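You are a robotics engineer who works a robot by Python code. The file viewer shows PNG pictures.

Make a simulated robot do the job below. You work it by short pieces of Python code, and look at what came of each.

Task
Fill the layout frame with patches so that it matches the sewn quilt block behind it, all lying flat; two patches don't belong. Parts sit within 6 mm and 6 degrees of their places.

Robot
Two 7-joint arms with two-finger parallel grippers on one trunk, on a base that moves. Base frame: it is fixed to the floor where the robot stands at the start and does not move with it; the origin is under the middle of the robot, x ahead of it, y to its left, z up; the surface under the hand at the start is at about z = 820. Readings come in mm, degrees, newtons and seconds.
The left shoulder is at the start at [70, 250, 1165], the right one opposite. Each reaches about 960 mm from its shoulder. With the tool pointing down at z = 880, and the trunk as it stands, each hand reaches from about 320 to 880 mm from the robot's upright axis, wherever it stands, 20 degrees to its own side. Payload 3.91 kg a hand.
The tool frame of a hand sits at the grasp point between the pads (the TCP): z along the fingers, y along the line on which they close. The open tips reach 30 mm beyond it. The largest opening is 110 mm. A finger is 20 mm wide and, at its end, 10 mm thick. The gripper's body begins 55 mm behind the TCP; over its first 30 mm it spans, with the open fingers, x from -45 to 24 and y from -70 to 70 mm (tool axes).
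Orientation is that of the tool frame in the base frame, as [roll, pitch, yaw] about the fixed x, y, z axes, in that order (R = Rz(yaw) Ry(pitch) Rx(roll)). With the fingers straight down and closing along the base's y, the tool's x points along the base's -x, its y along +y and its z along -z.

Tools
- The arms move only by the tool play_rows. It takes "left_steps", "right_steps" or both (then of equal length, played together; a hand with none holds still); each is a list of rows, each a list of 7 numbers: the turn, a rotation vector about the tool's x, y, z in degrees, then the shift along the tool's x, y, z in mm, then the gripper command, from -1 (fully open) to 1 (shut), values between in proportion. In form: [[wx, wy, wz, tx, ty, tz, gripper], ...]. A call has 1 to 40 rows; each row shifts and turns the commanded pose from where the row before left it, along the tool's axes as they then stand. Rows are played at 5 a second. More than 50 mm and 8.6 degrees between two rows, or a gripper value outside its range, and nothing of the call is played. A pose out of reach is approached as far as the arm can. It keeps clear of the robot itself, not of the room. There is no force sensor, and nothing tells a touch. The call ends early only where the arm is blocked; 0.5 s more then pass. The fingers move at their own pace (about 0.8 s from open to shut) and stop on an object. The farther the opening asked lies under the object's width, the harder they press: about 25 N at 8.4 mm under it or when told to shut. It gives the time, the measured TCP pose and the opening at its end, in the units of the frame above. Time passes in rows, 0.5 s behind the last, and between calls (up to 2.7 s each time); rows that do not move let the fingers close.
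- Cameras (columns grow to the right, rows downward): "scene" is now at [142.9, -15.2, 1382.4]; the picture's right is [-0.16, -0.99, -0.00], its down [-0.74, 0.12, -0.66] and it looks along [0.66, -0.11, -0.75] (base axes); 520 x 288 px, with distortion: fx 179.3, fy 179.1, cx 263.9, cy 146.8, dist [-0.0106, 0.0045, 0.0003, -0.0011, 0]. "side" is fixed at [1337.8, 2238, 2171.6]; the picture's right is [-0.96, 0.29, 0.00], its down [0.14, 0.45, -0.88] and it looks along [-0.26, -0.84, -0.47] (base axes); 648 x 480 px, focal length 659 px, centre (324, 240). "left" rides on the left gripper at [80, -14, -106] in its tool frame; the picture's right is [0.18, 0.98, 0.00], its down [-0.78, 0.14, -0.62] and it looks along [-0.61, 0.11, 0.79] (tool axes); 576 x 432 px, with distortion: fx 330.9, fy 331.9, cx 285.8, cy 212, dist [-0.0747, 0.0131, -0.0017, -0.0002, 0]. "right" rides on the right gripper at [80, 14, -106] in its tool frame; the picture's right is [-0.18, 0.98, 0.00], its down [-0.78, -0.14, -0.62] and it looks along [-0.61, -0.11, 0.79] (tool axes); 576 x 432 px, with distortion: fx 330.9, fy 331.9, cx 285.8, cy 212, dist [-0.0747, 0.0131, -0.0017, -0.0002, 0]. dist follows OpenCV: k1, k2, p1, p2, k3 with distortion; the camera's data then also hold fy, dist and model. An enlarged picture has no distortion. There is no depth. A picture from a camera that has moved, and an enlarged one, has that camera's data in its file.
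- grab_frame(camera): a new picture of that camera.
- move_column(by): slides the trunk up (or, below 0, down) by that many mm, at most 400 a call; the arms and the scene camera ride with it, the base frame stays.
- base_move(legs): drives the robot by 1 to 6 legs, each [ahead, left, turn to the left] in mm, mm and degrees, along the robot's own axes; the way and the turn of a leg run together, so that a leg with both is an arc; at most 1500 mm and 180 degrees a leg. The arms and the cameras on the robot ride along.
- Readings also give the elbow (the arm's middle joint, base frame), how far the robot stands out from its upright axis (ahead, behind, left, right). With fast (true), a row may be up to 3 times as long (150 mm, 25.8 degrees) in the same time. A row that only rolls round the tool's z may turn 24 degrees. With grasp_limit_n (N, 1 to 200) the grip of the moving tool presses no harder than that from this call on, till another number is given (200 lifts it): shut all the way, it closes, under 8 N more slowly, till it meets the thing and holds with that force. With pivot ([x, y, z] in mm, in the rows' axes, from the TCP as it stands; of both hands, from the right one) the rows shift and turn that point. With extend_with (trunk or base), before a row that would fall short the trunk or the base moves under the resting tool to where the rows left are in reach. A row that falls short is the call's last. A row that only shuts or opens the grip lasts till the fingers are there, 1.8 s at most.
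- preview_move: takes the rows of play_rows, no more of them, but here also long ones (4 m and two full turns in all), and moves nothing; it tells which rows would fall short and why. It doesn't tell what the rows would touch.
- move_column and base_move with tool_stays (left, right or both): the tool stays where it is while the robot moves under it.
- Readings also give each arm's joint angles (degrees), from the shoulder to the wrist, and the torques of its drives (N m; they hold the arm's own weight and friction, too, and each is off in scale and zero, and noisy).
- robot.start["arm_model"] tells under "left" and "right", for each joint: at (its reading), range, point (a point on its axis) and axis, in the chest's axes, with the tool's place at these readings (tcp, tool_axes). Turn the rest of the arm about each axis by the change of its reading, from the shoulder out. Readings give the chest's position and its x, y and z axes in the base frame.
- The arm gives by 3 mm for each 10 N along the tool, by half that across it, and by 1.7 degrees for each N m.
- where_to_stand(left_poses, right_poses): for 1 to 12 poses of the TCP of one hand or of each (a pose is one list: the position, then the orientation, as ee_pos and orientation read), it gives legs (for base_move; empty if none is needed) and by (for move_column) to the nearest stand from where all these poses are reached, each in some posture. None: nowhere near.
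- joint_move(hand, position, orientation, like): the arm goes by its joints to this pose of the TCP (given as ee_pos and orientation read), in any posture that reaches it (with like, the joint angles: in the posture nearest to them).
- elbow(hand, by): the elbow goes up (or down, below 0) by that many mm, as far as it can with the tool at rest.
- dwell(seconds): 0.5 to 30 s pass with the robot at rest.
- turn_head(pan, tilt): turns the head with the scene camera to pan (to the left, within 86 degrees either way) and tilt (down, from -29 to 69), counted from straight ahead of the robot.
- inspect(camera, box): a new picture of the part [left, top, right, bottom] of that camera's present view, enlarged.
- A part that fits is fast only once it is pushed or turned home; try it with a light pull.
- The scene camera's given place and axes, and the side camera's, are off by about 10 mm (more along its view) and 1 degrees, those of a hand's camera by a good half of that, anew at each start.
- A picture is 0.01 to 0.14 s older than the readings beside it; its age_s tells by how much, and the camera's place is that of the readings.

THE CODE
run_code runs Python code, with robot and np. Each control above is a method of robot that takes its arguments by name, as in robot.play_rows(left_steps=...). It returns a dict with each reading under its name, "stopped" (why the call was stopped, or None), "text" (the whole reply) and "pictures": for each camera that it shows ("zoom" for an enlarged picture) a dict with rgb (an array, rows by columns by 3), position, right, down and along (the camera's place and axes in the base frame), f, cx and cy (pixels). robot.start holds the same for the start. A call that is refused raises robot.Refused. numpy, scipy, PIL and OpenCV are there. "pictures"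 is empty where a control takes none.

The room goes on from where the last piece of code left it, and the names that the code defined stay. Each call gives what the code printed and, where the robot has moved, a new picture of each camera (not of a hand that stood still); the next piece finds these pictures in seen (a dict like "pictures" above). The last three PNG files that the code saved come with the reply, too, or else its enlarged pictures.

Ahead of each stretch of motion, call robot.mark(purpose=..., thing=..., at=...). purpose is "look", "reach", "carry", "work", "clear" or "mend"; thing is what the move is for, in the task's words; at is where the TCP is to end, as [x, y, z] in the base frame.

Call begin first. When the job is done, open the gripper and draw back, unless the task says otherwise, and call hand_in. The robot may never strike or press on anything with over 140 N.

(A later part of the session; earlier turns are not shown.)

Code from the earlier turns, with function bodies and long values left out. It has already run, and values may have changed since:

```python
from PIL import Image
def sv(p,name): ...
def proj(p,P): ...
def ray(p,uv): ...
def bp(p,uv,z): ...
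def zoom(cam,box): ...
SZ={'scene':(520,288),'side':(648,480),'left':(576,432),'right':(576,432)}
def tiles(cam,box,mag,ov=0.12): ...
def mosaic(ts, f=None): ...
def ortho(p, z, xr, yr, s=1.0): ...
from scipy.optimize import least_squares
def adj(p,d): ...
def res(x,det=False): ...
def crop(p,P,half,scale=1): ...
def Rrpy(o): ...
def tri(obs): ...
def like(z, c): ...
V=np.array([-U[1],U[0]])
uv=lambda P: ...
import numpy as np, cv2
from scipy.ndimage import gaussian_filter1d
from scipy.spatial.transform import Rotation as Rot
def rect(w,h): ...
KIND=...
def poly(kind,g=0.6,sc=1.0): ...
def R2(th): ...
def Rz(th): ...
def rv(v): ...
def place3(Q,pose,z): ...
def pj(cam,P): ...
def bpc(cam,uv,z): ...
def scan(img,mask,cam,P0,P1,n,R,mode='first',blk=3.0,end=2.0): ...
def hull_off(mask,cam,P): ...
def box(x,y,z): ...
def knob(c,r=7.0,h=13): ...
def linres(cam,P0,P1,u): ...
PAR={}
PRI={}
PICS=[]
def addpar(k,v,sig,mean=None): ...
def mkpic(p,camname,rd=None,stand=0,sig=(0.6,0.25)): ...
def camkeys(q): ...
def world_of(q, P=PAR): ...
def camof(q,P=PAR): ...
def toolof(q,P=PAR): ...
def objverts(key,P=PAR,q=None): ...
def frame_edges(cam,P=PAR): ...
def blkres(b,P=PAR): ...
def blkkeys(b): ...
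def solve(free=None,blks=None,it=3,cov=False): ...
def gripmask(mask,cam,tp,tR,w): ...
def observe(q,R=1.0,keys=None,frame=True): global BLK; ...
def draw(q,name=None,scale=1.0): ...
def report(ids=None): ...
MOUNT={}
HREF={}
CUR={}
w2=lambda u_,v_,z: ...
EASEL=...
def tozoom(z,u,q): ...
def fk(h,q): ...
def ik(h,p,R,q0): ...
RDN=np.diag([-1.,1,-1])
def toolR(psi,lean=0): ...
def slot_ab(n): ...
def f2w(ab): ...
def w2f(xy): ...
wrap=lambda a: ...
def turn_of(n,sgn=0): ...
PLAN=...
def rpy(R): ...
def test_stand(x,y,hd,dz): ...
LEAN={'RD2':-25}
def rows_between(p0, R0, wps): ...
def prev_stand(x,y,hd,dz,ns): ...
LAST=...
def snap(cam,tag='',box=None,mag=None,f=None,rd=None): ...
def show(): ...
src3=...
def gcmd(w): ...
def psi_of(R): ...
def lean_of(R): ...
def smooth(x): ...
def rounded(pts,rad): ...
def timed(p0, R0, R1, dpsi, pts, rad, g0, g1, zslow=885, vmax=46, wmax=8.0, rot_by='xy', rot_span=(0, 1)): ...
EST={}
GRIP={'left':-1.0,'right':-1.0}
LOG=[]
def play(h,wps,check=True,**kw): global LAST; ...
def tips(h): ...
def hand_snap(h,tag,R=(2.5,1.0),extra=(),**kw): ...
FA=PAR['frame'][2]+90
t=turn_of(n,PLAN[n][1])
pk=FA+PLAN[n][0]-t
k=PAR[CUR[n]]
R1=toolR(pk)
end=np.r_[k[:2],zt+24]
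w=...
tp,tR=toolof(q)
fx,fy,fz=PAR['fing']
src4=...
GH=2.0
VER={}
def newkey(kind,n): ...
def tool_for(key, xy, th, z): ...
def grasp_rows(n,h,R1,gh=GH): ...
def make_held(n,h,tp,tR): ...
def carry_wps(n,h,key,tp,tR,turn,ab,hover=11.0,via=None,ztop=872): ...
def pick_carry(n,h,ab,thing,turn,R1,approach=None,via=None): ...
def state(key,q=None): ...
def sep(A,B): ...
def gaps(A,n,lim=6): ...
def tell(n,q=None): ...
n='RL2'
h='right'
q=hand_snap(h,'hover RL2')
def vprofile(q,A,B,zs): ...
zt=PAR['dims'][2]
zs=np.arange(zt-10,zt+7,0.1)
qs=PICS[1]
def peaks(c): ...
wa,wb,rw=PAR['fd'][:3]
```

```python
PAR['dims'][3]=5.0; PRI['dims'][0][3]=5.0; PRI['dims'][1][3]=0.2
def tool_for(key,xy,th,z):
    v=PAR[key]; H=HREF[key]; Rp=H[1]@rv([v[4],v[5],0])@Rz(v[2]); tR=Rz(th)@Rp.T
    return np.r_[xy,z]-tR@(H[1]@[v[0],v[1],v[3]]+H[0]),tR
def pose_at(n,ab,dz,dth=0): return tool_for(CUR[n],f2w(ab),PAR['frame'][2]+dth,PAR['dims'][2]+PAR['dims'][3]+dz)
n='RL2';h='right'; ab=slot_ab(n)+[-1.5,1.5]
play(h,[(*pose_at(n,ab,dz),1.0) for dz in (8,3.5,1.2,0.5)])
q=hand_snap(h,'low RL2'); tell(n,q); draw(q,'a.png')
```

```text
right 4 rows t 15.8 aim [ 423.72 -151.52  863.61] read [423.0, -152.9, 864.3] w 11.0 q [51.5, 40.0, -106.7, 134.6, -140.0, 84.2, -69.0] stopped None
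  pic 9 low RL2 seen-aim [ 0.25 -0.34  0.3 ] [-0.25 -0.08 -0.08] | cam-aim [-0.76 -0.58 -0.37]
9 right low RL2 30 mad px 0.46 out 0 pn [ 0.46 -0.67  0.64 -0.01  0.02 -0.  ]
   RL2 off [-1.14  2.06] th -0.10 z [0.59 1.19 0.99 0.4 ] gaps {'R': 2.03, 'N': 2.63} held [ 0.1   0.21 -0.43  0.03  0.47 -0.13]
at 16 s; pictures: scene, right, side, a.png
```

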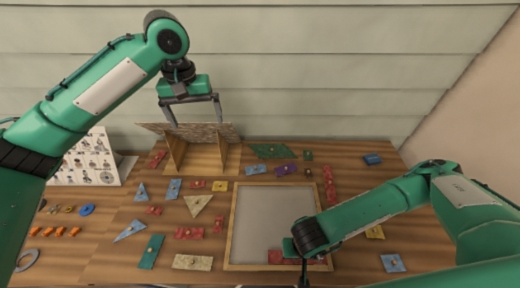

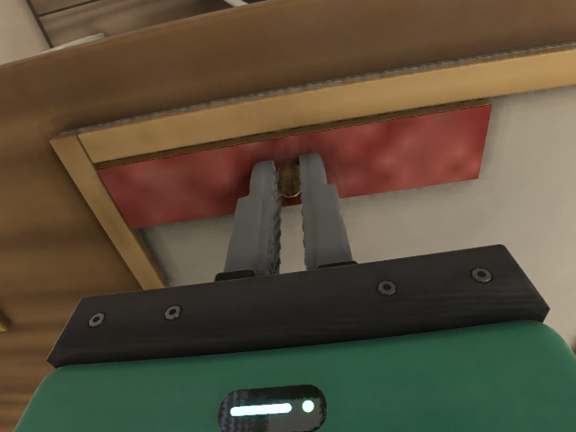

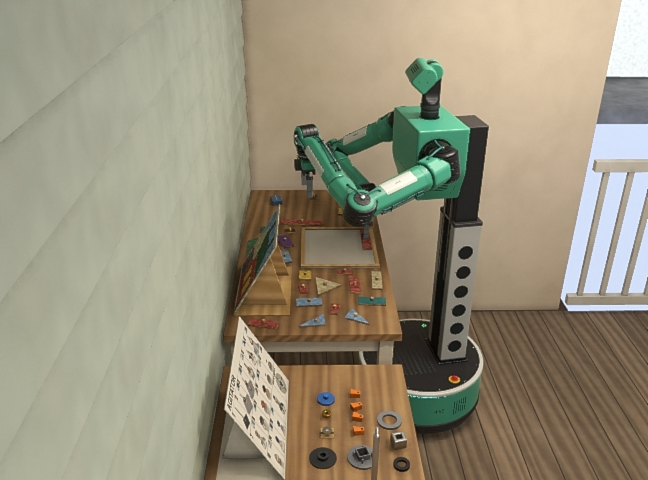

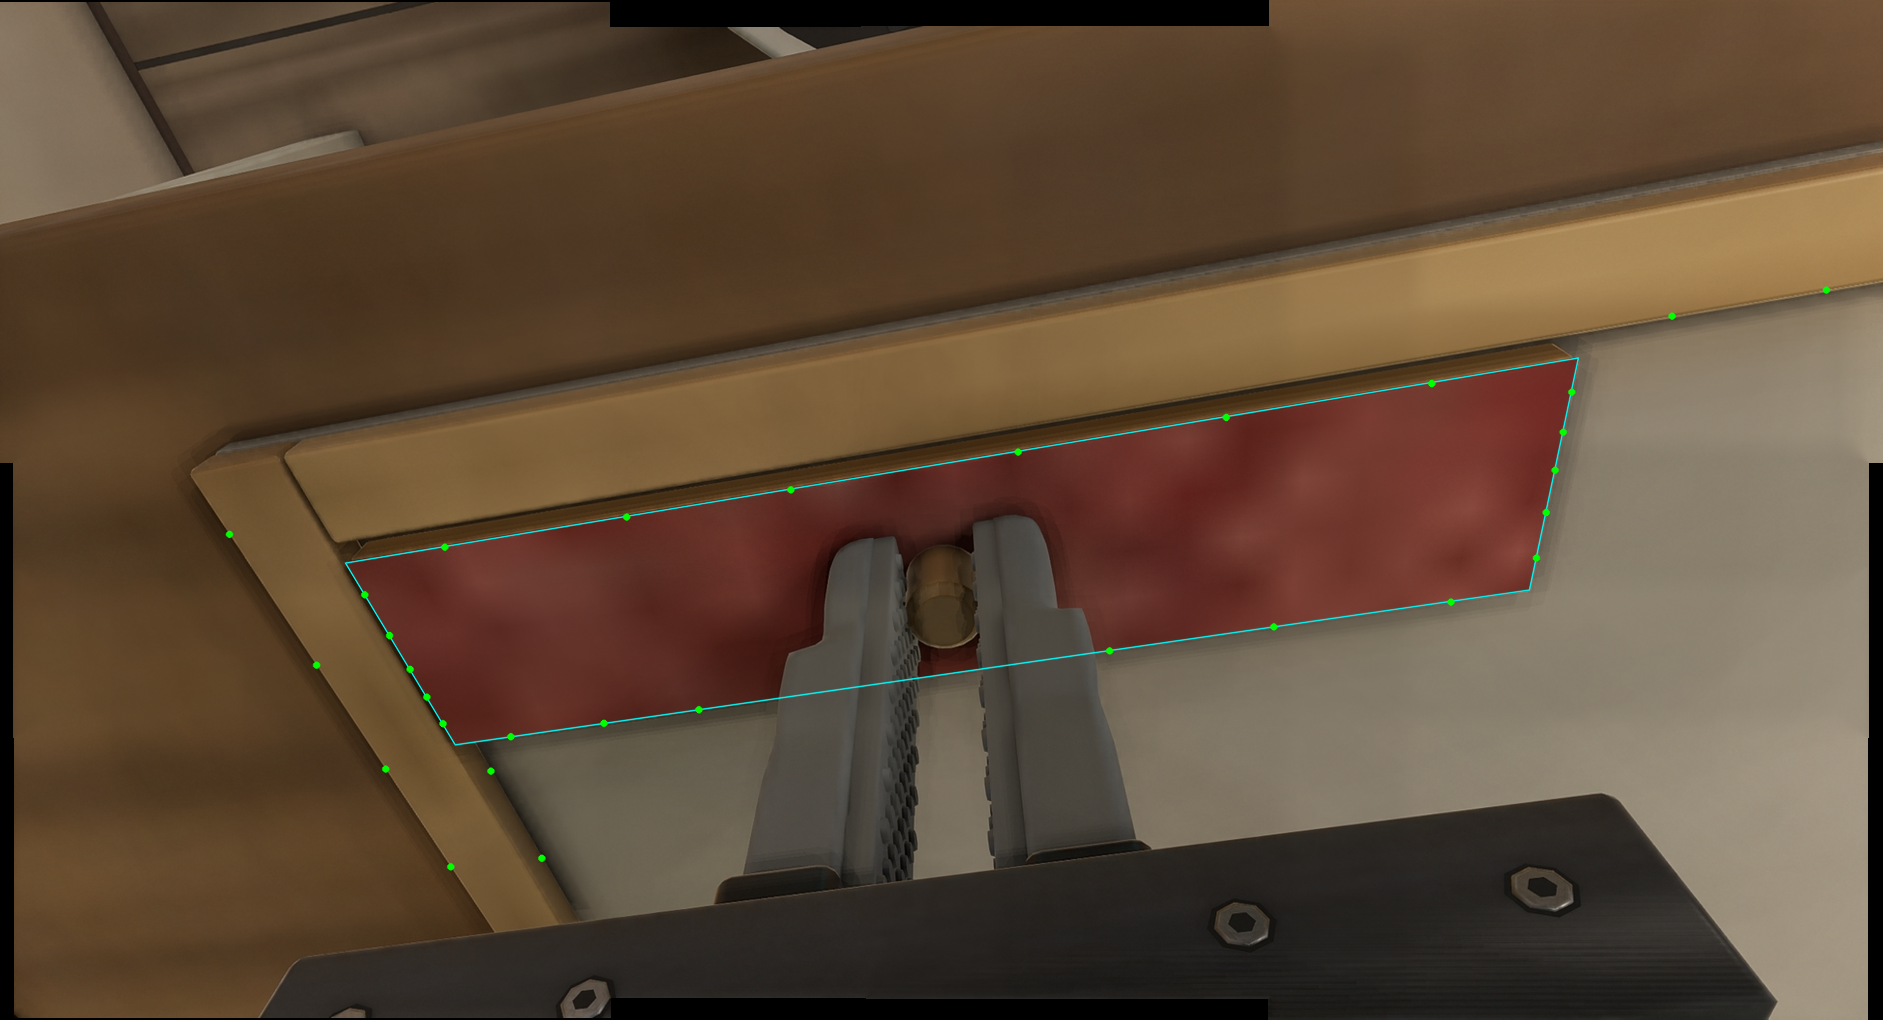

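```python
src5=r'''
def arm_occ(rd):
    out=[]; C=np.array(rd['chest axes']).T; c0=np.array(rd['chest position'])
    dirs=np.array([d for d in np.mgrid[-1:2,-1:2,-1:2].reshape(3,-1).T if d.any()],float); dirs/=np.linalg.norm(dirs,axis=1)[:,None]
    for h in ('left','right'):
        _,_,pt=fk(h,rd[h+'_joint angles']); pt=pt@C.T+c0; tp=np.array(rd[h+'_ee_pos']); tR=Rrpy(rd[h+'_orientation']); w=rd[h+'_grip_width']
        out.append(np.r_[pt[3]+dirs*72,pt[5]+dirs*62]); out.append(np.r_[pt[5]+dirs*66,tp-tR[:,2]*120+dirs*52]); out.append(np.r_[pt[2]+dirs*68,pt[3]+dirs*72])
        T=lambda B:B@tR.T+tp
        out+=[T(box((-48,27),(-73,73),(-52,-115))),T(box((20,112),(-36,36),(-85,-145))),T(box((-14,14),(-w/2-14,w/2+14),(33,0))),T(box((-18,18),(-w/2-22,w/2+22),(12,-55)))]
    return out
def camkeys(q): return ['he_'+q['cam'],('pn',q['id'])]+([('stand',q['stand'])] if q['cam']!='side' else [])
def objverts(key,P=PAR,q=None):
    D=P['dims']; Q=poly(KIND[key[1]],D[0],D[1]); v=P[key]
    if key[0]=='tab': return place3(Q,v,D[2])
    if key[0]=='in': return place3(Q,v,D[2]+D[3])
    if 'via' in q: q=PICS[q['via']]
    tp,tR=toolof(q,P); H=HREF[key]
    L=np.c_[Q@R2(v[2]).T,np.zeros(len(Q))]@rv([v[4],v[5],0]).T+[v[0],v[1],v[3]]
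    return (L@H[1].T+H[0])@tR.T+tp
def blkkeys(b):
    q=PICS[b['pic']]; ks=camkeys(q)+(['frame','fd'] if b['key']=='frame' else ['fing'] if b['key']=='fing' else [b['key'],'dims'])
    if b['key'][0]=='held' and 'via' in q: ks+=[k for k in camkeys(PICS[q['via']])[1:] if k not in ks]
    return ks
def pbox(cam,pts,m=4):
    p=dict(seen_cam[cam]); u=proj(p,np.array(pts)); W_,H_=SZ[cam]
    return [max(0,u[:,0].min()-m),max(0,u[:,1].min()-m),min(W_,u[:,0].max()+m),min(H_,u[:,1].max()+m)]
def fixed_snap(cam,tag,via=None,R=(1.6,1.0),full=False):
    bx={'scene':[205,166,345,282],'side':[292,218,392,275]}[cam]
    q=snap(cam,tag,box=None if full else bx); q['occ']=arm_occ(LAST)+EASEL; q['s']=0.45
    if via is not None: q['via']=via['id']
    else: q['objs']=[k for k in q['objs'] if k[0]!='held']
    return q
def look(h,tag,R=(2.2,1.0),loose=(),fixed=('scene','side'),quiet=False,**kw):
    q=snap(h,tag,**kw); qs=[q]+[fixed_snap(c,tag,q) for c in fixed]
    fr=[('pn',x['id']) for x in qs]+[k for k in q['objs'] if k[0]=='held' or (k[0]=='in')]+list(loose)
    for R_ in R:
        for x in qs: observe(x,R_ if x is q else max(R_,1.3))
        sd_=solve(fr,it=3,cov=True)
    tp,tR=toolof(q); e=EST[h]
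    print('  pic',q['id'],tag,'seen-aim',tp-e[0],np.degrees(Rot.from_matrix(tR@e[1].T).as_rotvec()),'sd',sd_[('pn',q['id'])])
    if not quiet: report([x['id'] for x in qs])
    q['aim']=e; q['others']=qs[1:]; EST[h]=(tp,tR); return q
def sheet(q,name='a.png',extra=None):
    a=draw(q); b=[draw(x) for x in q.get('others',[])]
    W_=a.shape[1]; row=np.zeros((max([x.shape[0] for x in b]+[1]),W_,3),np.uint8); x0=0
    for x in b: w_=min(x.shape[1],W_-x0); row[:x.shape[0],x0:x0+w_]=x[:,:w_]; x0+=w_
    Image.fromarray(cv2.resize(np.vstack([a[:900],row]),None,fx=0.8,fy=0.8,interpolation=cv2.INTER_AREA)).save(name)
'''
open('pp2.py','w').write(src5); exec(src5)
q=PICS[9]; qs=[fixed_snap(c,'low RL2',q) for c in ('scene','side')]; q['others']=qs
for R_ in (2,1.3):
    for x in qs: observe(x,R_)
    sd=solve([('pn',i) for i in range(8,len(PICS))]+[CUR['RL2']],cov=True)
report(range(8,len(PICS))); tell('RL2',q); print(sd)
sd=solve(it=3,cov=True); show(); report(); tell('RL2',PICS[8]); tell('RL2',q); sheet(q)
```

```text
8 right hover RL2 37 mad px 0.68 out 0 pn [-1.46  0.26 -0.06  0.06  0.1  -0.04]
9 right low RL2 30 mad px 0.65 out 0 pn [ 0.32 -0.64  0.36 -0.07  0.12 -0.11]
10 scene low RL2 176 mad px 0.24 out 0 pn [-0.48 -0.22  0.06  0.    0.    0.  ]
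11 side low RL2 213 mad px 0.27 out 0 pn [ 0. -0.  0. -0.  0.  0.]
   RL2 off [-1.14  1.86] th -0.22 z [ 0.09  1.15  0.93 -0.13] gaps {'R': 1.99, 'N': 2.23} held [ 0.05  0.2  -0.43  0.02  0.51 -0.17]
{('pn', 8): array([0.2 , 0.62, 0.69, 0.13, 0.13, 0.06]), ('pn', 9): array([0.13, 0.21, 0.17, 0.1 , 0.12, 0.07]), ('pn', 10): array([0.32, 0.34, 0.23, 0.02, 0.03, 0.01]), ('pn', 11): array([0., 0., 0., 0., 0., 0.]), ('held', 'RL2', 1): array([0.12, 0.04, 0.07, 0.04, 0.12, 0.11])}
he_scene [-8.758, 2.561, 13.876, 0.016, -0.323, 0.009] [0.68 0.63 0.89 0.04 0.06 0.06]
he_left [2.137, -0.95, 0.777, 0.19, -0.087, -0.198] [0.34 0.36 0.64 0.11 0.11 0.06]
he_right [-1.622, 0.082, -5.392, 0.657, -0.112, 0.176] [0.3  0.31 0.63 0.08 0.09 0.06]
('stand', 1) [0.169, 0.802, -0.016, 0.021, 0.031, 0.004] [0.59 0.62 0.36 0.03 0.03 0.05]
dims [0.404, 1.0, 826.242, 5.0] [0.01 0.   0.8  0.2 ]
frame [557.95, -123.733, -105.42] [0.62 0.55 0.07]
fd [160.597, 144.429, 15.827, 830.082, 824.336, 0.559] [0.2  0.18 0.08 0.81 0.81 0.26]
fing [9.71, 0.512, 29.988] [0.07 0.21 0.29]
0 scene start 457 mad px 0.23 out 0 pn [-0.03  0.3  -0.06  0.   -0.01  0.01]
1 side start 424 mad px 0.22 out 4 pn [-0.  0.  0. -0. -0. -0.]
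2 left start 223 mad px 0.22 out 0 pn [-0.58 -1.43  0.13 -0.03 -0.    0.  ]
3 right start 179 mad px 0.24 out 0 pn [ 0.65 -0.04  0.37  0.02  0.09  0.08]
4 scene stand1 483 mad px 0.22 out 2 pn [ 0.35 -0.13 -0.01 -0.    0.02 -0.01]
5 left stand1 251 mad px 0.20 out 0 pn [-0.06 -0.54  0.34 -0.07  0.03  0.05]
6 right stand1 193 mad px 0.17 out 0 pn [ 0.21  0.24 -0.28 -0.02 -0.07  0.14]
7 right pre RL2 43 mad px 0.17 out 0 pn [ 0.3   1.61 -0.3  -0.11  0.02 -0.06]
8 right hover RL2 37 mad px 0.69 out 0 pn [-1.2   0.38 -0.15  0.06  0.08 -0.03]
9 right low RL2 30 mad px 0.58 out 0 pn [ 0.62 -0.55  0.27 -0.08  0.09 -0.09]
10 scene low RL2 176 mad px 0.22 out 0 pn [-0.32 -0.15  0.02  0.01 -0.01  0.  ]
11 side low RL2 213 mad px 0.27 out 0 pn [ 0. -0. -0.  0.  0.  0.]
   RL2 off [-2.41  0.57] th -0.26 z [ 9.53 10.2  10.6   9.93] gaps {'R': 3.27, 'N': 0.92} held [ 0.05  0.14 -0.45  0.11  0.44 -0.18]
   RL2 off [-1.09  1.87] th -0.21 z [ 0.01  1.09  0.84 -0.24] gaps {'R': 1.97, 'N': 2.31} held [ 0.05  0.14 -0.45  0.11  0.44 -0.18]
at 16 s; pictures: a.png
```

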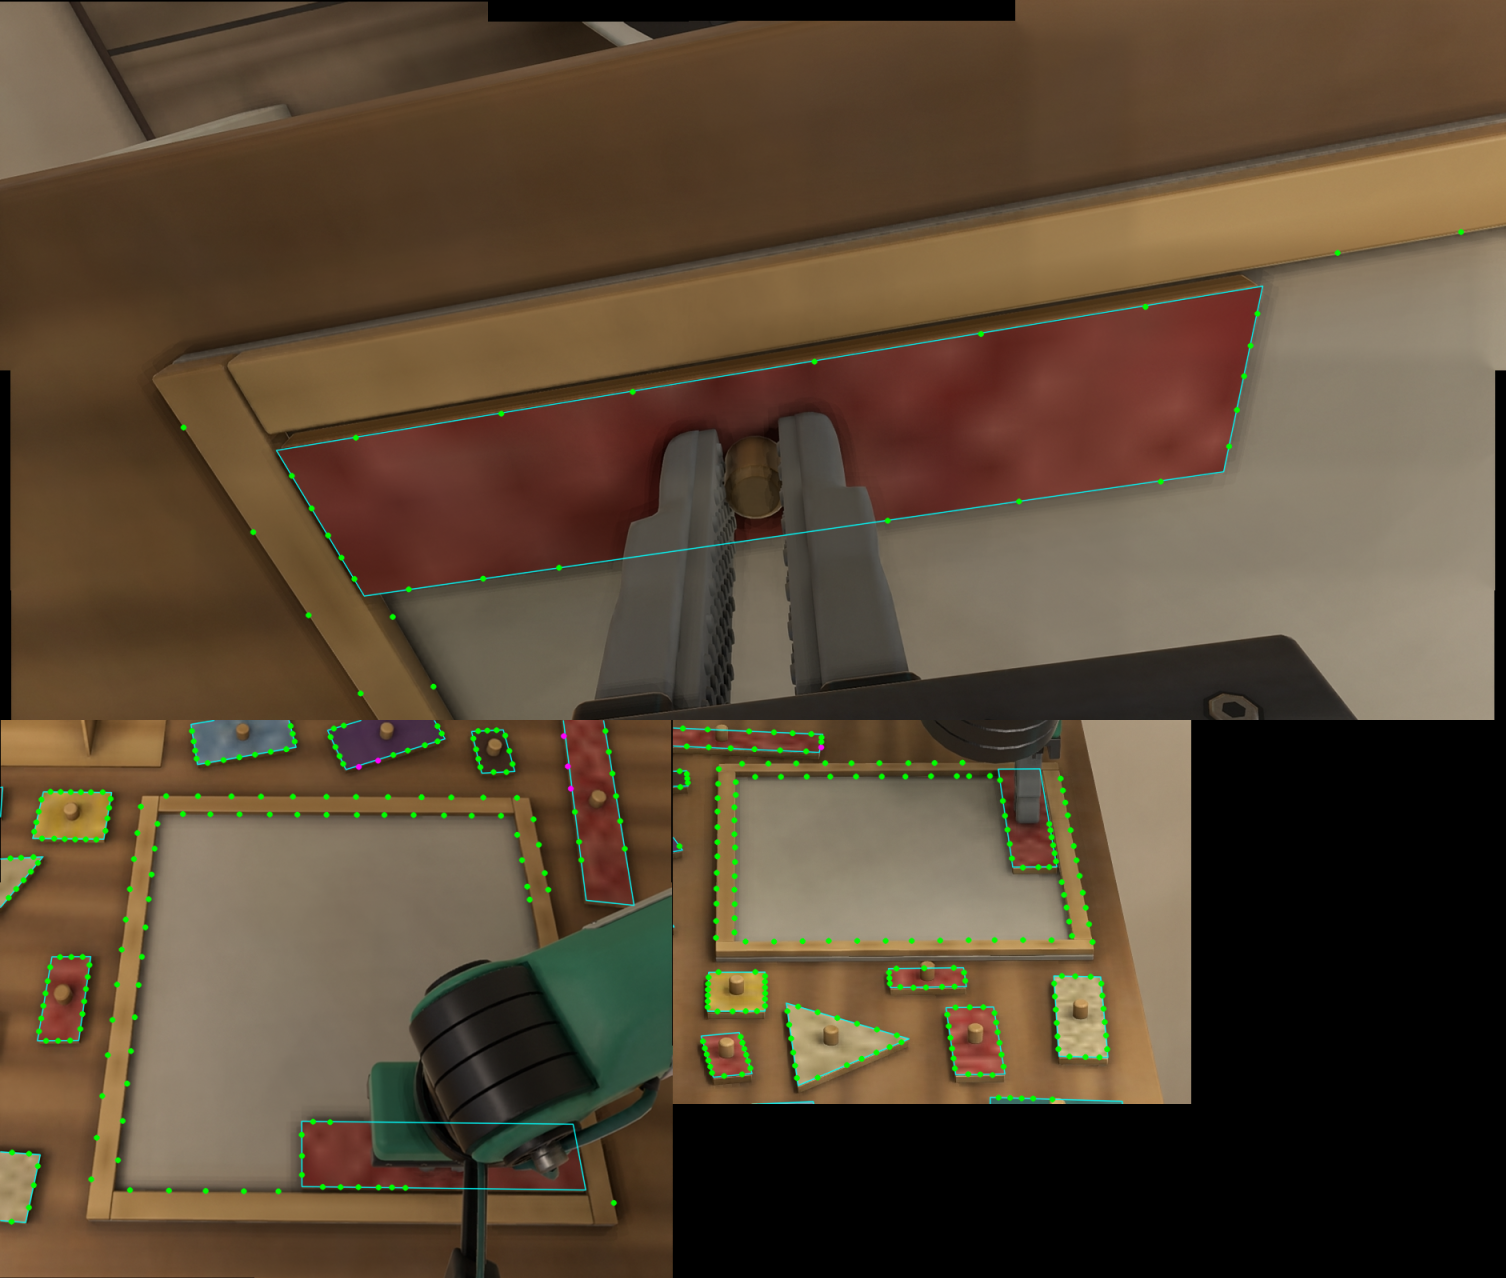

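```python
src6=r'''
def release(n,h,thing,at=None,wps=None):
    p,R=EST[h]; key=CUR[n]; v=PAR[key]; H=HREF[key]
    c=R@(H[1]@[v[0],v[1],v[3]]+H[0])+p; Rp=R@H[1]@rv([v[4],v[5],0])@Rz(v[2])
    k=newkey('in',n); addpar(k,[c[0],c[1],np.degrees(np.arctan2(Rp[1,0],Rp[0,0]))],[1,1,1]); CUR[n]=k
    robot.mark(purpose='clear',thing=thing,at=(p if wps is None else wps[-1][0]).round(1).tolist())
    play(h,[(p,R,gcmd(28))]+(wps or []))
def pick_R(n): return toolR(FA+PLAN[n][0]-turn_of(n,PLAN[n][1]),LEAN.get(n,0))
def travel_wps(h,n,up=None,via=None,ztop=868):
    R1=pick_R(n); tip,p=grasp_rows(n,h,R1); a=tips(h); p0,R0=EST[h]
    dps=FA+PLAN[n][0]-turn_of(n,PLAN[n][1])-(FA+wrap(psi_of(R0)-FA+60)-60)
    mid=[np.r_[v,ztop] for v in (via or [])]
    if up is None: pts=[a,np.r_[a[:2],ztop]]+mid+[np.r_[tip[:2],ztop],tip]; rad=[(20,30)]+[(60,60)]*len(mid)+[(35,16)]
    else: pts=[a,np.r_[a[:2],ztop]]+mid+[np.r_[tip[:2],tip[2]+up]]; rad=[(20,30)]+[(60,60)]*len(mid)
    return timed(p0,R0,R1,dps,pts,rad,gcmd(28),gcmd(28))
def aim_ab(n,want,start=None):
    # place (a,b), unturned, at which the named gaps have the wished values
    Q=poly(KIND[n],*PAR['dims'][:2]); x0=slot_ab(n)
    def gp(x):
        A=Q+x; wa,wb=PAR['fd'][:2]; g={'L':A[:,0].min()+wa,'R':wa-A[:,0].max(),'N':A[:,1].min()+wb,'F':wb-A[:,1].max()}
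        val=lambda m:g[m] if m in g else sep(A,w2f(objverts(CUR[m])))
        out=[]
        for m,w in want.items():
            d=min(val(k) for k in m.split('+'))
            out.append(d-(min(val(k) for k in w.split('+')) if isinstance(w,str) else w))
        return np.r_[out,0.01*(x-x0)]
    x=least_squares(gp,x0 if start is None else x0+start,diff_step=None).x
    print('   aim',n,'off',x-x0,gaps(Q+x,n)); return x
def check_in(tag='check',R=(2.0,1.3)):
    qs=[fixed_snap(c,tag) for c in ('scene','side')]; fr=[('pn',x['id']) for x in qs]+[k for k in CUR.values() if k[0]=='in']
    for R_ in R:
        for x in qs: observe(x,R_)
        solve(fr,it=3)
    return qs
'''
open('pp3.py','w').write(src6); exec(src6)
n='RL2';h='right'; EST[h]=toolof(PICS[9]); PLAN['Y2']=(50,90)
ab=aim_ab(n,{'R':0.15,'N':0.05}); c0=state(CUR[n],PICS[9])[0]
play(h,[(*pose_at(n,c0+(ab-c0)*f,0.25),1.0) for f in (0.6,1.0)])
release(n,h,'long red patch',wps=travel_wps(h,'Y2',up=60))
qs=check_in(); tell(n); draw(qs[0],'a.png')
z1=zoom('scene',[40,115,140,195]); z2=zoom('side',[215,310,323,390]); 
Image.fromarray(np.vstack([np.pad(z1['rgb'],((0,0),(0,128),(0,0))),z2['rgb']])).save('b.png')
```

```text
aim RL2 off [ 0.79 -0.73] {'R': 0.15, 'N': 0.05}
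  right 2 rows t 16.4 aim [ 420.52 -153.12  863.38] read [420.5, -154.2, 863.1] w 11.0 q [51.2, 40.3, -107.2, 135.0, -141.2, 84.0, -69.0] stopped None
  right 13 rows t 20.3 aim [ 426.56 -453.54  918.24] read [427.5, -454.1, 917.2] w 27.9 q [54.6, 93.0, -97.6, 132.7, -121.3, 58.3, -77.9] stopped None
   RL2 off [ 0.42 -0.73] th 0.12 z [0. 0. 0. 0.] gaps {'R': 0.48, 'N': -0.15} held
at 20 s; pictures: scene, right, side, a.png, b.png
```

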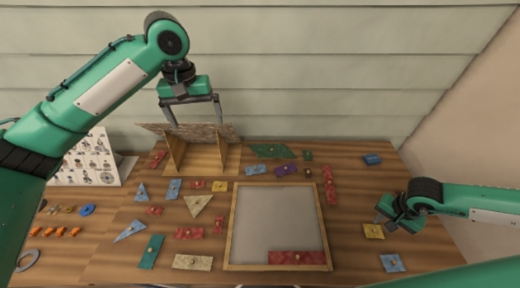

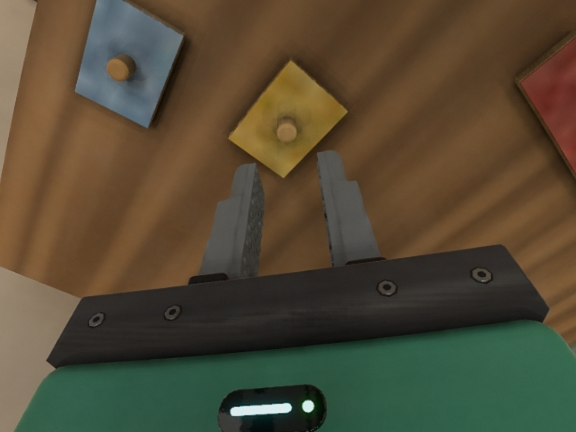

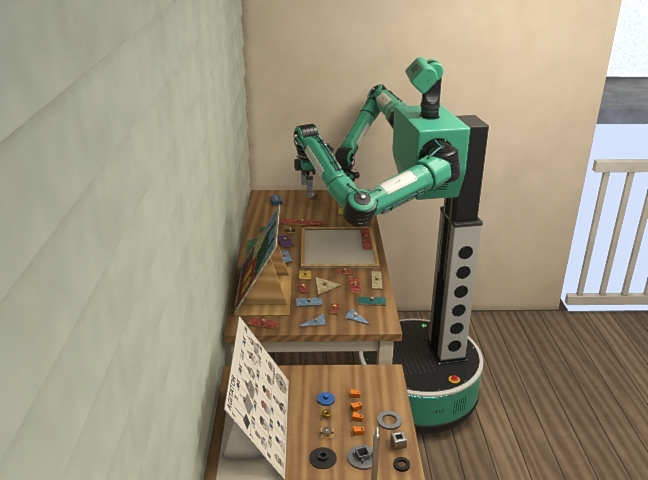

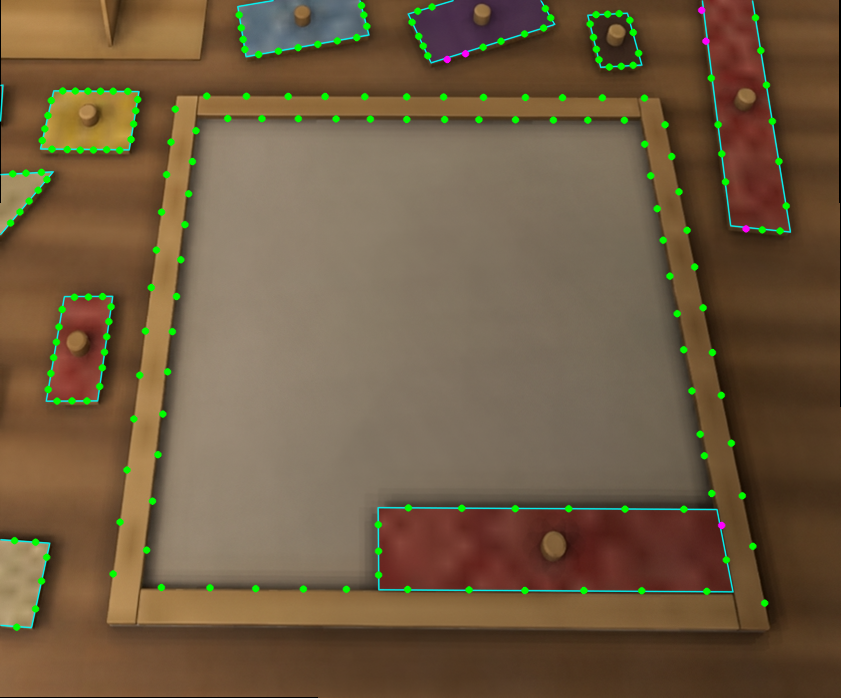

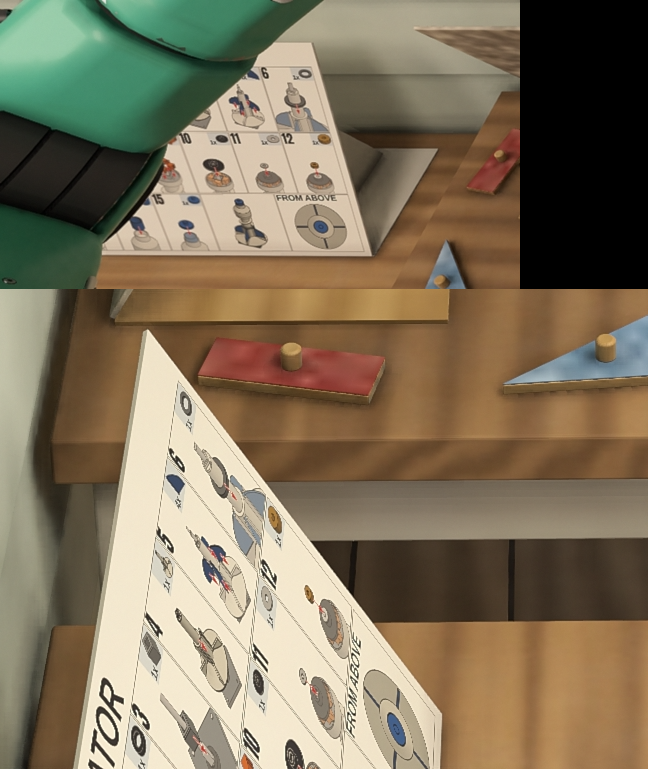

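```python
def zcam(z,q):
    c=camof(q); return (c[0],c[1],z['f'],np.array([z['cx'],z['cy']])-0.5)
def tri2(obs):
    A=np.zeros((3,3));b=np.zeros(3)
    for c,u in obs:
        d=c[1]@np.r_[(np.array(u)-c[3])/c[2],1]; d/=np.linalg.norm(d); Pm=np.eye(3)-np.outer(d,d); A+=Pm;b+=Pm@c[0]
    return np.linalg.solve(A,b)
c1,c2=zcam(z1,qs[0]),zcam(z2,qs[1])
st_=tri2([(c1,(313,42)),(c2,(147,330-289))]); sb_=tri2([(c1,(372,255)),(c2,(441,714-289))]); print('sign top',uv(st_),'bottom',uv(sb_))
et=tri2([(c1,(415,28)),(camof(PICS[1]),(307,374))]); print('easel top left',uv(et))
print('RD2',uv(PAR[CUR['RD2']][:2]))
def easel_pts():
    P=[]
    for f in np.linspace(0,1,50):
        for v_ in np.linspace(188,544,60): P.append(w2(806+f*160,v_,1101-f*280))
    for v_ in (257,467):
        for f in np.linspace(0,1,40): P.append(w2(780+56*f,v_,822+190*f))
    return np.array(P)
EP=easel_pts()
SP=np.array([sb_+(st_-sb_)*f+np.r_[V,0]*d for f in np.linspace(0,1,50) for d in np.linspace(0,300,30)])
def dbox(L,x,y,z):
    d=np.maximum(np.maximum(np.array([x[0],y[0],z[0]])-L,L-np.array([x[1],y[1],z[1]])),0); return np.linalg.norm(d,axis=1).min()
def hand_clear(tp,tR,P,w=28):
    L=(P-tp)@tR
    d=[dbox(L,(-45,24),(-72,72),(-85,-55)),dbox(L,(-50,32),(-72,72),(-115,-85)),dbox(L,(30,105),(-35,35),(-135,-85)),dbox(L,(-12,12),(-w/2-18,w/2+18),(-55,30))]
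    d.append(np.hypot(np.hypot(L[:,0],L[:,1]),np.maximum(0,np.maximum(L[:,2]+115,-190-L[:,2]))).min()-64)
    return np.round(d)
def dseg(P,a,b):
    t=np.clip((P-a)@(b-a)/((b-a)@(b-a)),0,1); return np.linalg.norm(P-a-t[:,None]*(b-a),axis=1).min()
C_=np.array(LAST['chest axes']).T; c0=np.array(LAST['chest position'])
for lean,yaw in [(-25,0),(-30,0),(-25,-15),(-25,-25)]:
    R1=toolR(FA+yaw,lean); tip,p=grasp_rows('RD2','left',R1)
    qq,e=ik('left',C_.T@(p-c0),C_.T@R1,np.array(LAST['left_joint angles'])); pt=fk('left',qq)[2]@C_.T+c0
    print(lean,yaw,hand_clear(p,R1,EP),hand_clear(p,R1,SP),'elbow',uv(pt[3]),'forearm to sign',dseg(SP,pt[3],pt[5])-60,qq.round(),round(e,1))
for n in ['RS2','Y1','B3a','BT1','ROOF','B3b']:
    R1=pick_R(n); tip,p=grasp_rows(n,'left',R1); print(n,hand_clear(p,R1,EP),hand_clear(p+[0,0,45],R1,EP),hand_clear(p,R1,SP))
```

```text
sign top [922.11 784.73 982.64] bottom [771.66 786.56 723.87]
easel top left [ 812.49  539.18 1099.08]
RD2 [861.57 594.28]
-25 0 [31. 23. 96. 69. 20.] [121. 126. 179. 159. 149.] elbow [ 414.14  605.33 1139.01] forearm to sign 186.9377664156508 [ 54.  43. -68.  59.  67. -49.   6.] 0.0
-30 0 [40. 35. 97. 75. 35.] [122. 130. 181. 159. 153.] elbow [ 399.51  614.19 1137.39] forearm to sign 193.85578565954148 [ 53.  45. -68.  62.  65. -43.   8.] 0.0
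-25 -15 [ 42.  35. 114.  77.  33.] [115. 121. 158. 153. 134.] elbow [ 415.5   599.67 1131.24] forearm to sign 166.9796026696717 [ 53.  42. -62.  55.  75. -52. -19.] 0.0
-25 -25 [ 48.  42. 122.  82.  38.] [106. 109. 143. 147. 124.] elbow [ 421.84  592.12 1126.78] forearm to sign 152.64826519233992 [ 53.  40. -58.  50.  80. -55. -35.] 0.0
RS2 [ 61.  65. 115.  89.  35.] [ 64.  45. 112.  95.  20.] [364. 366. 449. 402. 391.]
Y1 [ 39.  42. 119.  48.  42.] [ 51.  54. 125.  60.  28.] [458. 459. 535. 499. 486.]
B3a [ 46.  49. 127.  59.  54.] [ 57.  59. 128.  70.  42.] [289. 293. 378. 317. 311.]
BT1 [101. 108. 144. 126.  83.] [103.  89. 133. 133.  73.] [222. 227. 303. 227. 222.]
ROOF [ 81.  82. 119. 121.  93.] [ 82.  83. 119. 121.  99.] [678. 678. 716. 719. 686.]
B3b [ 56.  37. 101. 102.  17.] [34. 15. 82. 82. 11.] [594. 594. 655. 639. 615.]
at 20 s; pictures: none, as the robot has not moved
```

```python
def grasp_rows(n,h,R1,gh=GH):
    k=PAR[CUR[n]]; zt=PAR['dims'][2]; s_=abs(R1[2,0]); tip=np.r_[k[:2]+R1[:2,2]*12,zt+gh+9.3*s_]
    return tip,tip-30*R1[:,2]
def path_clear(w): return np.min([hand_clear(p,R,EP) for p,R,_ in w],0)
n='RD2';h='left'; PLAN[n]=(-3,0); R1=pick_R(n); tip,p=grasp_rows(n,h,R1)
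w=timed(*EST[h],R1,psi_of(R1)-psi_of(EST[h][1]),[tips(h),w2(680,570,1050),tip-110*R1[:,2],tip-24*R1[:,2]],[(150,80),(70,50)],GRIP[h],gcmd(28),rot_by='all',rot_span=(0,0.75))
print(len(w),path_clear(w)); assert path_clear(w).min()>25
robot.mark(purpose='reach',thing='red patch',at=p.round(1).tolist())
play(h,w)
q=hand_snap(h,'pre RD2',R=(4,2,1),extra=[CUR[n]]); draw(q,'a.png',0.7); print(uv(np.array(LAST['left_elbow'])))
```

```text
17 [ 33.  26. 108.  70.  30.]
  left 17 rows t 24.6 aim [971.98 356.66 881.11] read [970.7, 356.1, 882.4] w 28.2 q [59.9, 46.6, -76.0, 60.3, 82.5, -48.3, -14.7] stopped None
  pic 14 pre RD2 seen-aim [-1.07  0.87  0.86] [0.18 0.2  0.04] | cam-aim [-1.61 -0.53 -0.06]
14 left pre RD2 21 mad px 0.18 out 0 pn [0.37 0.58 0.99 0.06 0.09 0.  ]
[ 412.74  626.64 1170.5 ]
at 25 s; pictures: scene, left, side, a.png
```

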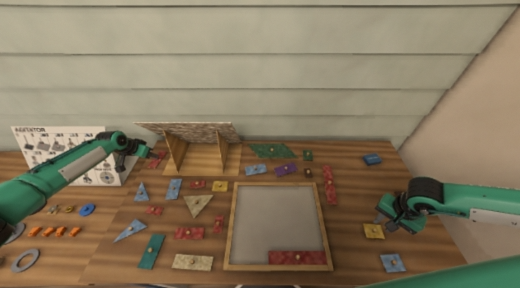

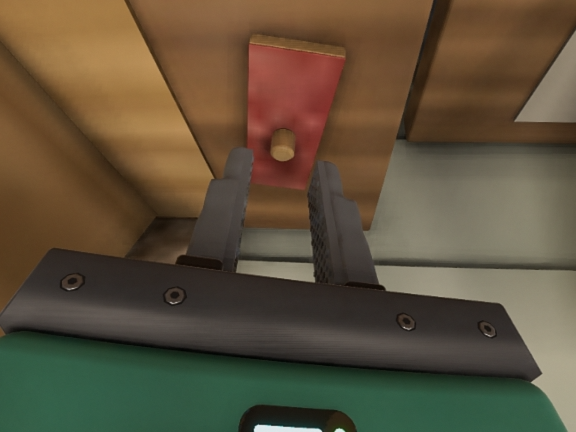

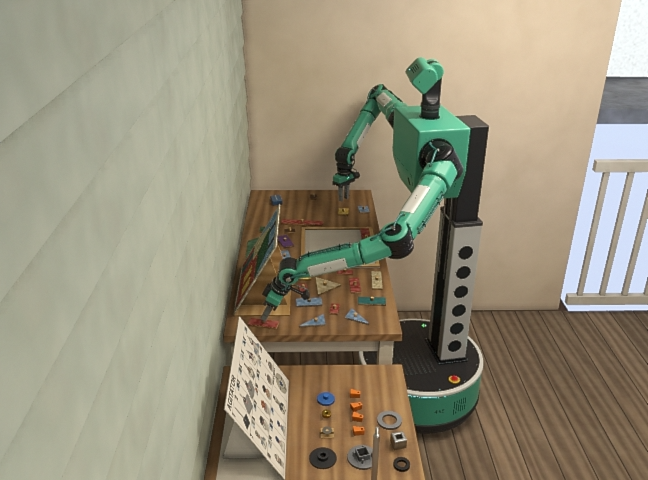

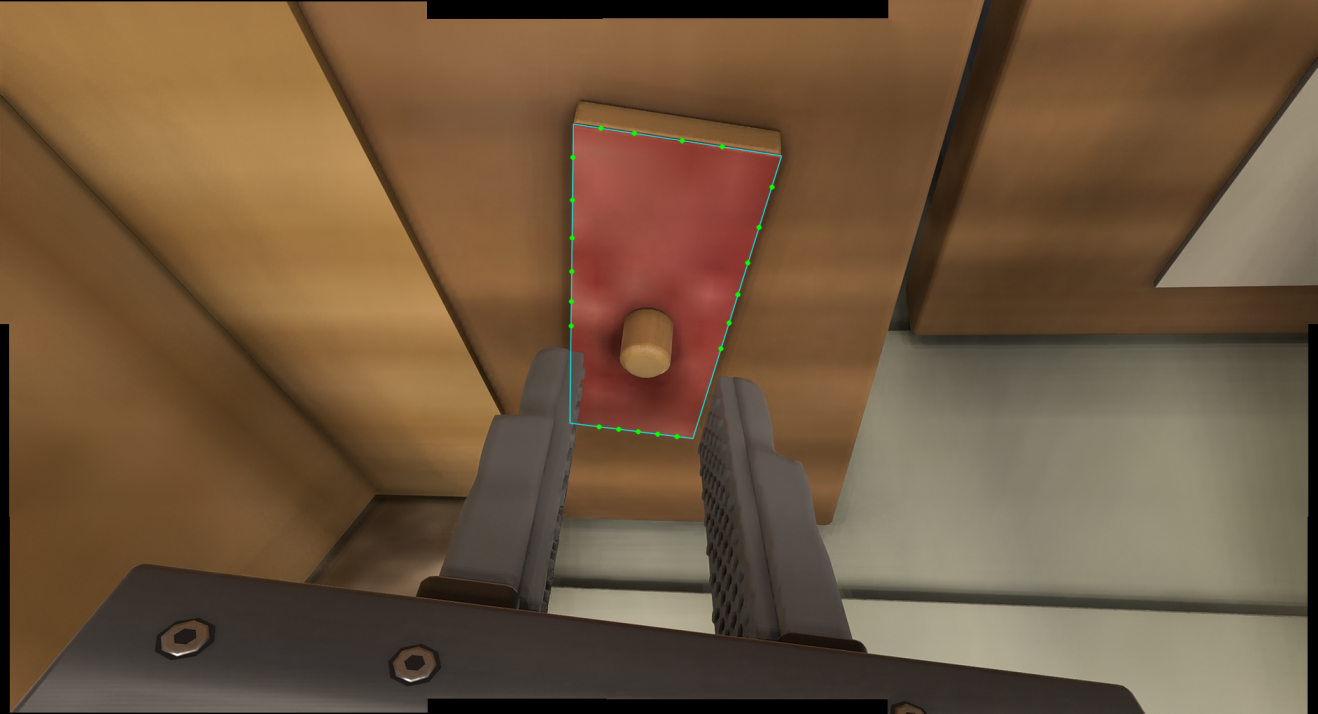

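```python
def carry_wps(n,h,key,tp,tR,turn,ab,hover=11.0,via=None,ztop=872):
    zt=PAR['dims'][2]+PAR['dims'][3]; p1,R1=tool_for(key,f2w(ab),PAR['frame'][2],zt+hover)
    a=tp+30*tR[:,2]; b=p1+30*R1[:,2]; za=ztop+(a[2]-PAR['dims'][2]-GH)
    pts=[a,np.r_[a[:2]-tR[:2,2]*40,za]]+([np.r_[v,za] for v in via] if via else [])+[np.r_[b[:2],za],b]
    return timed(tp,tR,R1,turn,pts,[(22,30)]+[(90,90)]*len(via or [])+[(35,12)],1,1)
def pick_carry(n,h,ab,thing,approach=None,via=None,minclear=15):
    R1=pick_R(n); turn=turn_of(n,PLAN[n][1]); tip,p=grasp_rows(n,h,R1); g=gcmd(28)
    if approach is None:
        p0,R0=EST[h]; fs=(0.3,0.7,0.92,1.0) if np.linalg.norm(p-p0)<35 else (0.15,0.42,0.68,0.86,0.96,1.0)
        w=[(p0+(p-p0)*f,R1,g) for f in fs]
    else: w=approach
    key=make_held(n,h,p,R1); w2_=carry_wps(n,h,key,p,R1,turn,ab,via=via)
    cl=path_clear(w+w2_); assert cl.min()>minclear,cl
    al=(w+w2_+[(*tool_for(key,f2w(ab),PAR['frame'][2],PAR['dims'][2]+5),1)]); st=int(np.ceil(len(al)/38)); al=al[::-1][::st][::-1]
    t=robot.preview_move(**{h+'_steps':rows_between(*EST[h],al)})['text']; assert 'every row is in reach' in t,t
    robot.mark(purpose='reach',thing=thing,at=p.round(1).tolist())
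    play(h,w+[(p,R1,g),(p,R1,1.0)],check=False)
    assert 7<LAST[h+'_grip_width']<14,'grip'
    CUR[n]=key
    robot.mark(purpose='carry',thing=thing,at=tool_for(key,f2w(ab),PAR['frame'][2],PAR['dims'][2]+PAR['dims'][3])[0].round(1).tolist())
    play(h,w2_)
n='RD2';h='left'
pick_carry(n,h,aim_ab(n,{'L':2.2,'N':2.2}),'red patch',via=[w2(690,570,0)[:2]])
q=look(h,'hover RD2',R=(3,1.5,1)); tell(n,q); sheet(q)
```

```text
aim RD2 off [1.26 1.42] {'L': 2.2, 'N': 2.2}
  left 6 rows t 26.3 aim [980.7  351.47 859.36] read [981.9, 350.8, 859.5] w 11.1 q [58.7, 43.2, -75.3, 54.9, 83.2, -46.6, -17.6] stopped None
  left 20 rows t 30.8 aim [500.28  36.57 875.36] read [499.8, 34.3, 874.1] w 11.1 q [31.0, 33.1, -90.2, 132.0, 6.0, -93.3, 79.7] stopped None
  pic 15 hover RD2 seen-aim [-1.31 -0.41 -1.72] [-0.18 -0.34 -0.03] sd [0.06 0.05 0.05 0.02 0.02 0.01]
15 left hover RD2 113 mad px 0.62 out 2 pn [-0.03 -1.14  0.72  0.03 -0.05  0.21]
16 scene hover RD2 181 mad px 0.26 out 0 pn [-0.51  0.07  0.09 -0.   -0.01 -0.01]
17 side hover RD2 207 mad px 0.27 out 0 pn [-0.  0. -0.  0.  0. -0.]
   RD2 off [1.94 0.42] th -0.04 z [9.46 9.54 9.37 9.29] gaps {'L': 2.85, 'N': 1.19} held [-0.11 -0.06 -0.02  0.08 -0.47 -0.03]
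at 31 s; pictures: scene, left, side, a.png
```

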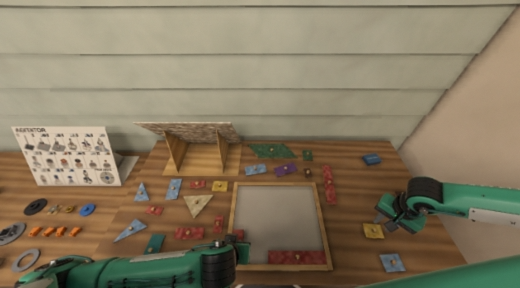

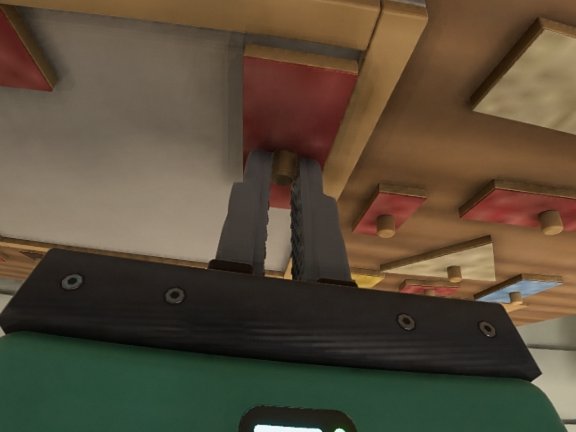

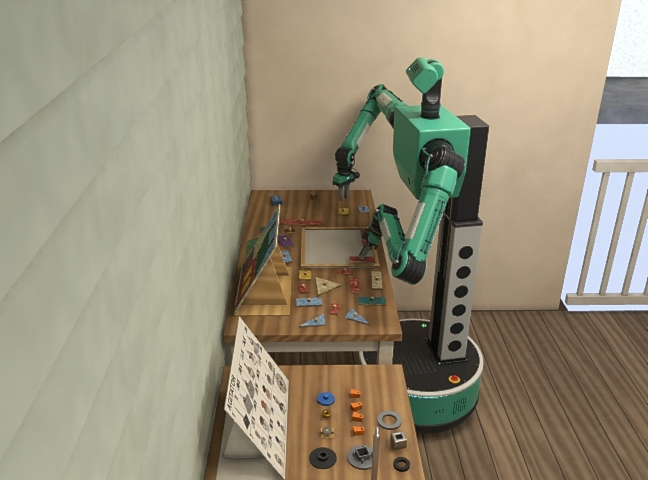

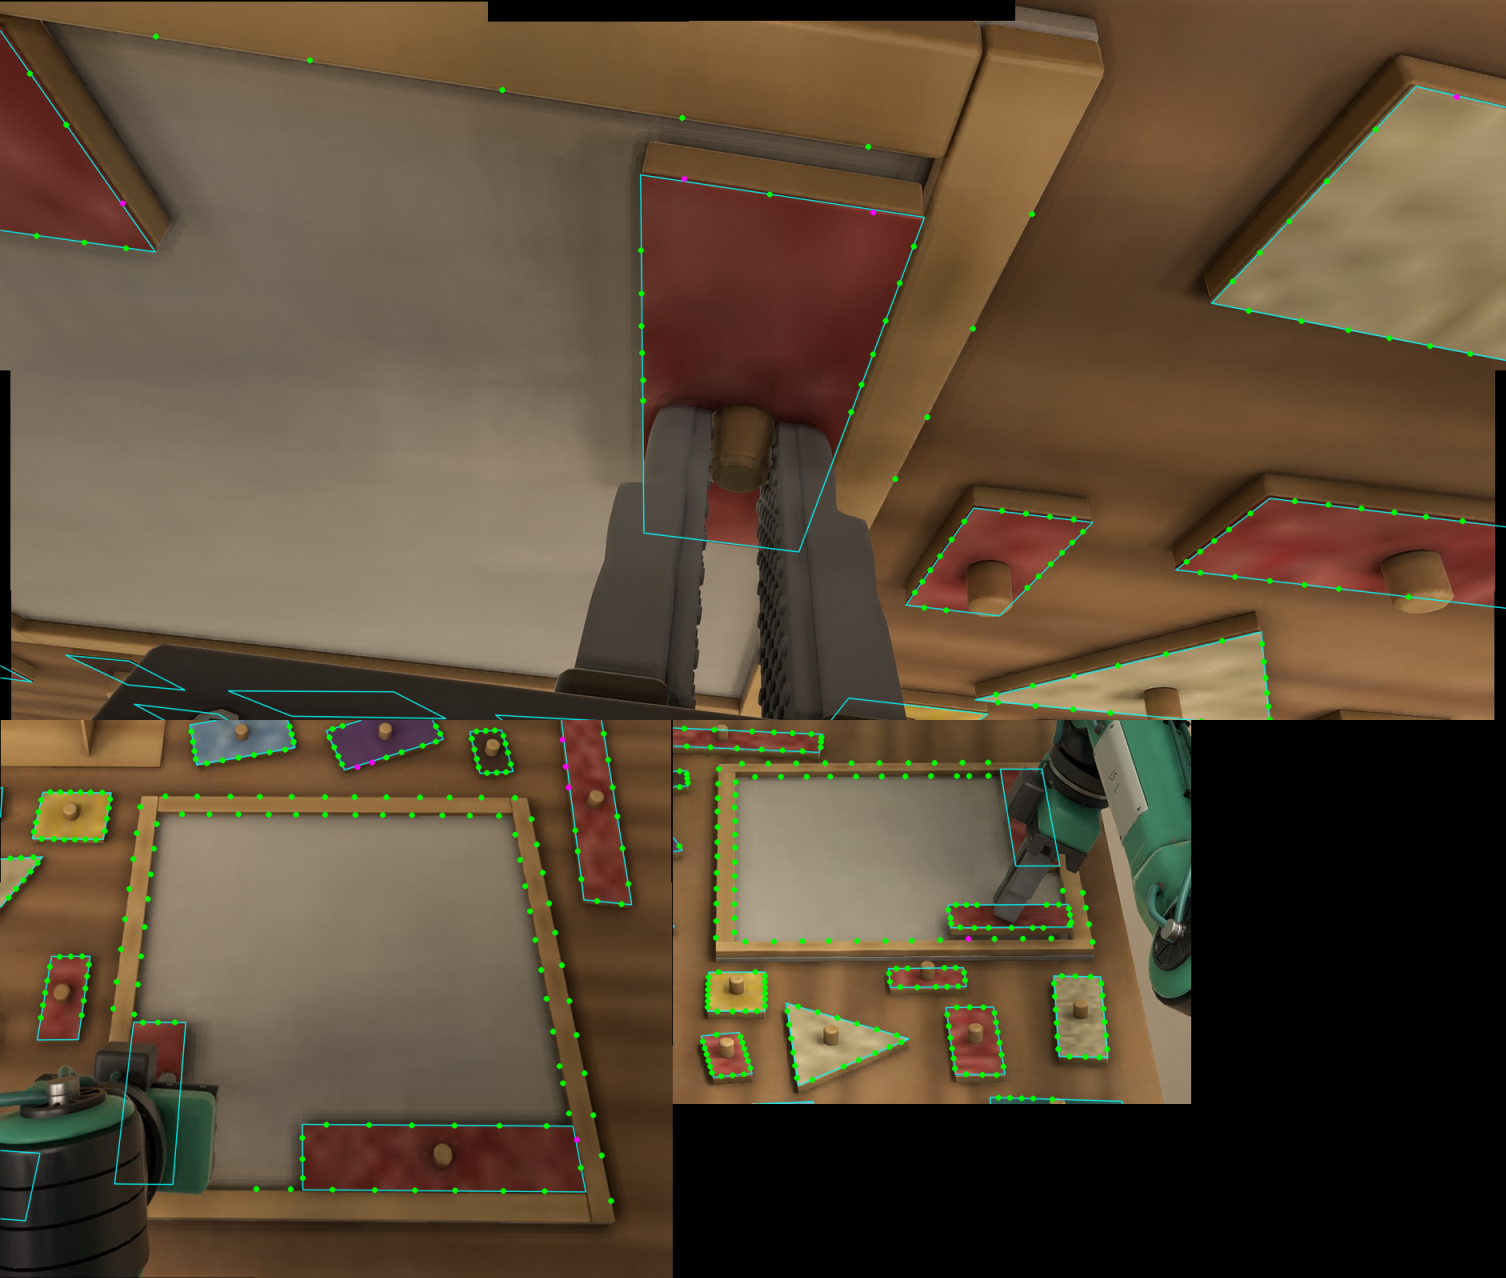

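```python
print(uv(np.array(LAST['left_elbow'])))
Image.fromarray(cv2.resize(draw(q)[150:320,770:1200],None,fx=4,fy=4,interpolation=cv2.INTER_CUBIC)).save('a.png')
im=q['img'].astype(float)
for x in (850,950,1100):
    y0=int(218+(x-800)*0.148); c=im[y0-12:y0+14,x-2:x+3].mean(1); print(x,np.linalg.norm(gaussian_filter1d(c,0.65,axis=0,order=1),axis=1).round().astype(int))
```

```text
[ 352.19  538.27 1017.7 ]
850 [ 0  1  3  3  1  3  5  8 22 22  6 10  7  6  5  2  2  1  4  2  1  0  1  1  0  0]
950 [ 1  0  1  3  2  5  4  6 14 28 19  7  7  8  5  2  2  2  1  3  1  1  0  0  1  0]
1100 [ 0  1  0  2  7  9  4  1  3  7 20 26  6 17 17 10 11 12  2  3  4  1  1  1  0  0]
at 31 s; pictures: a.png
```

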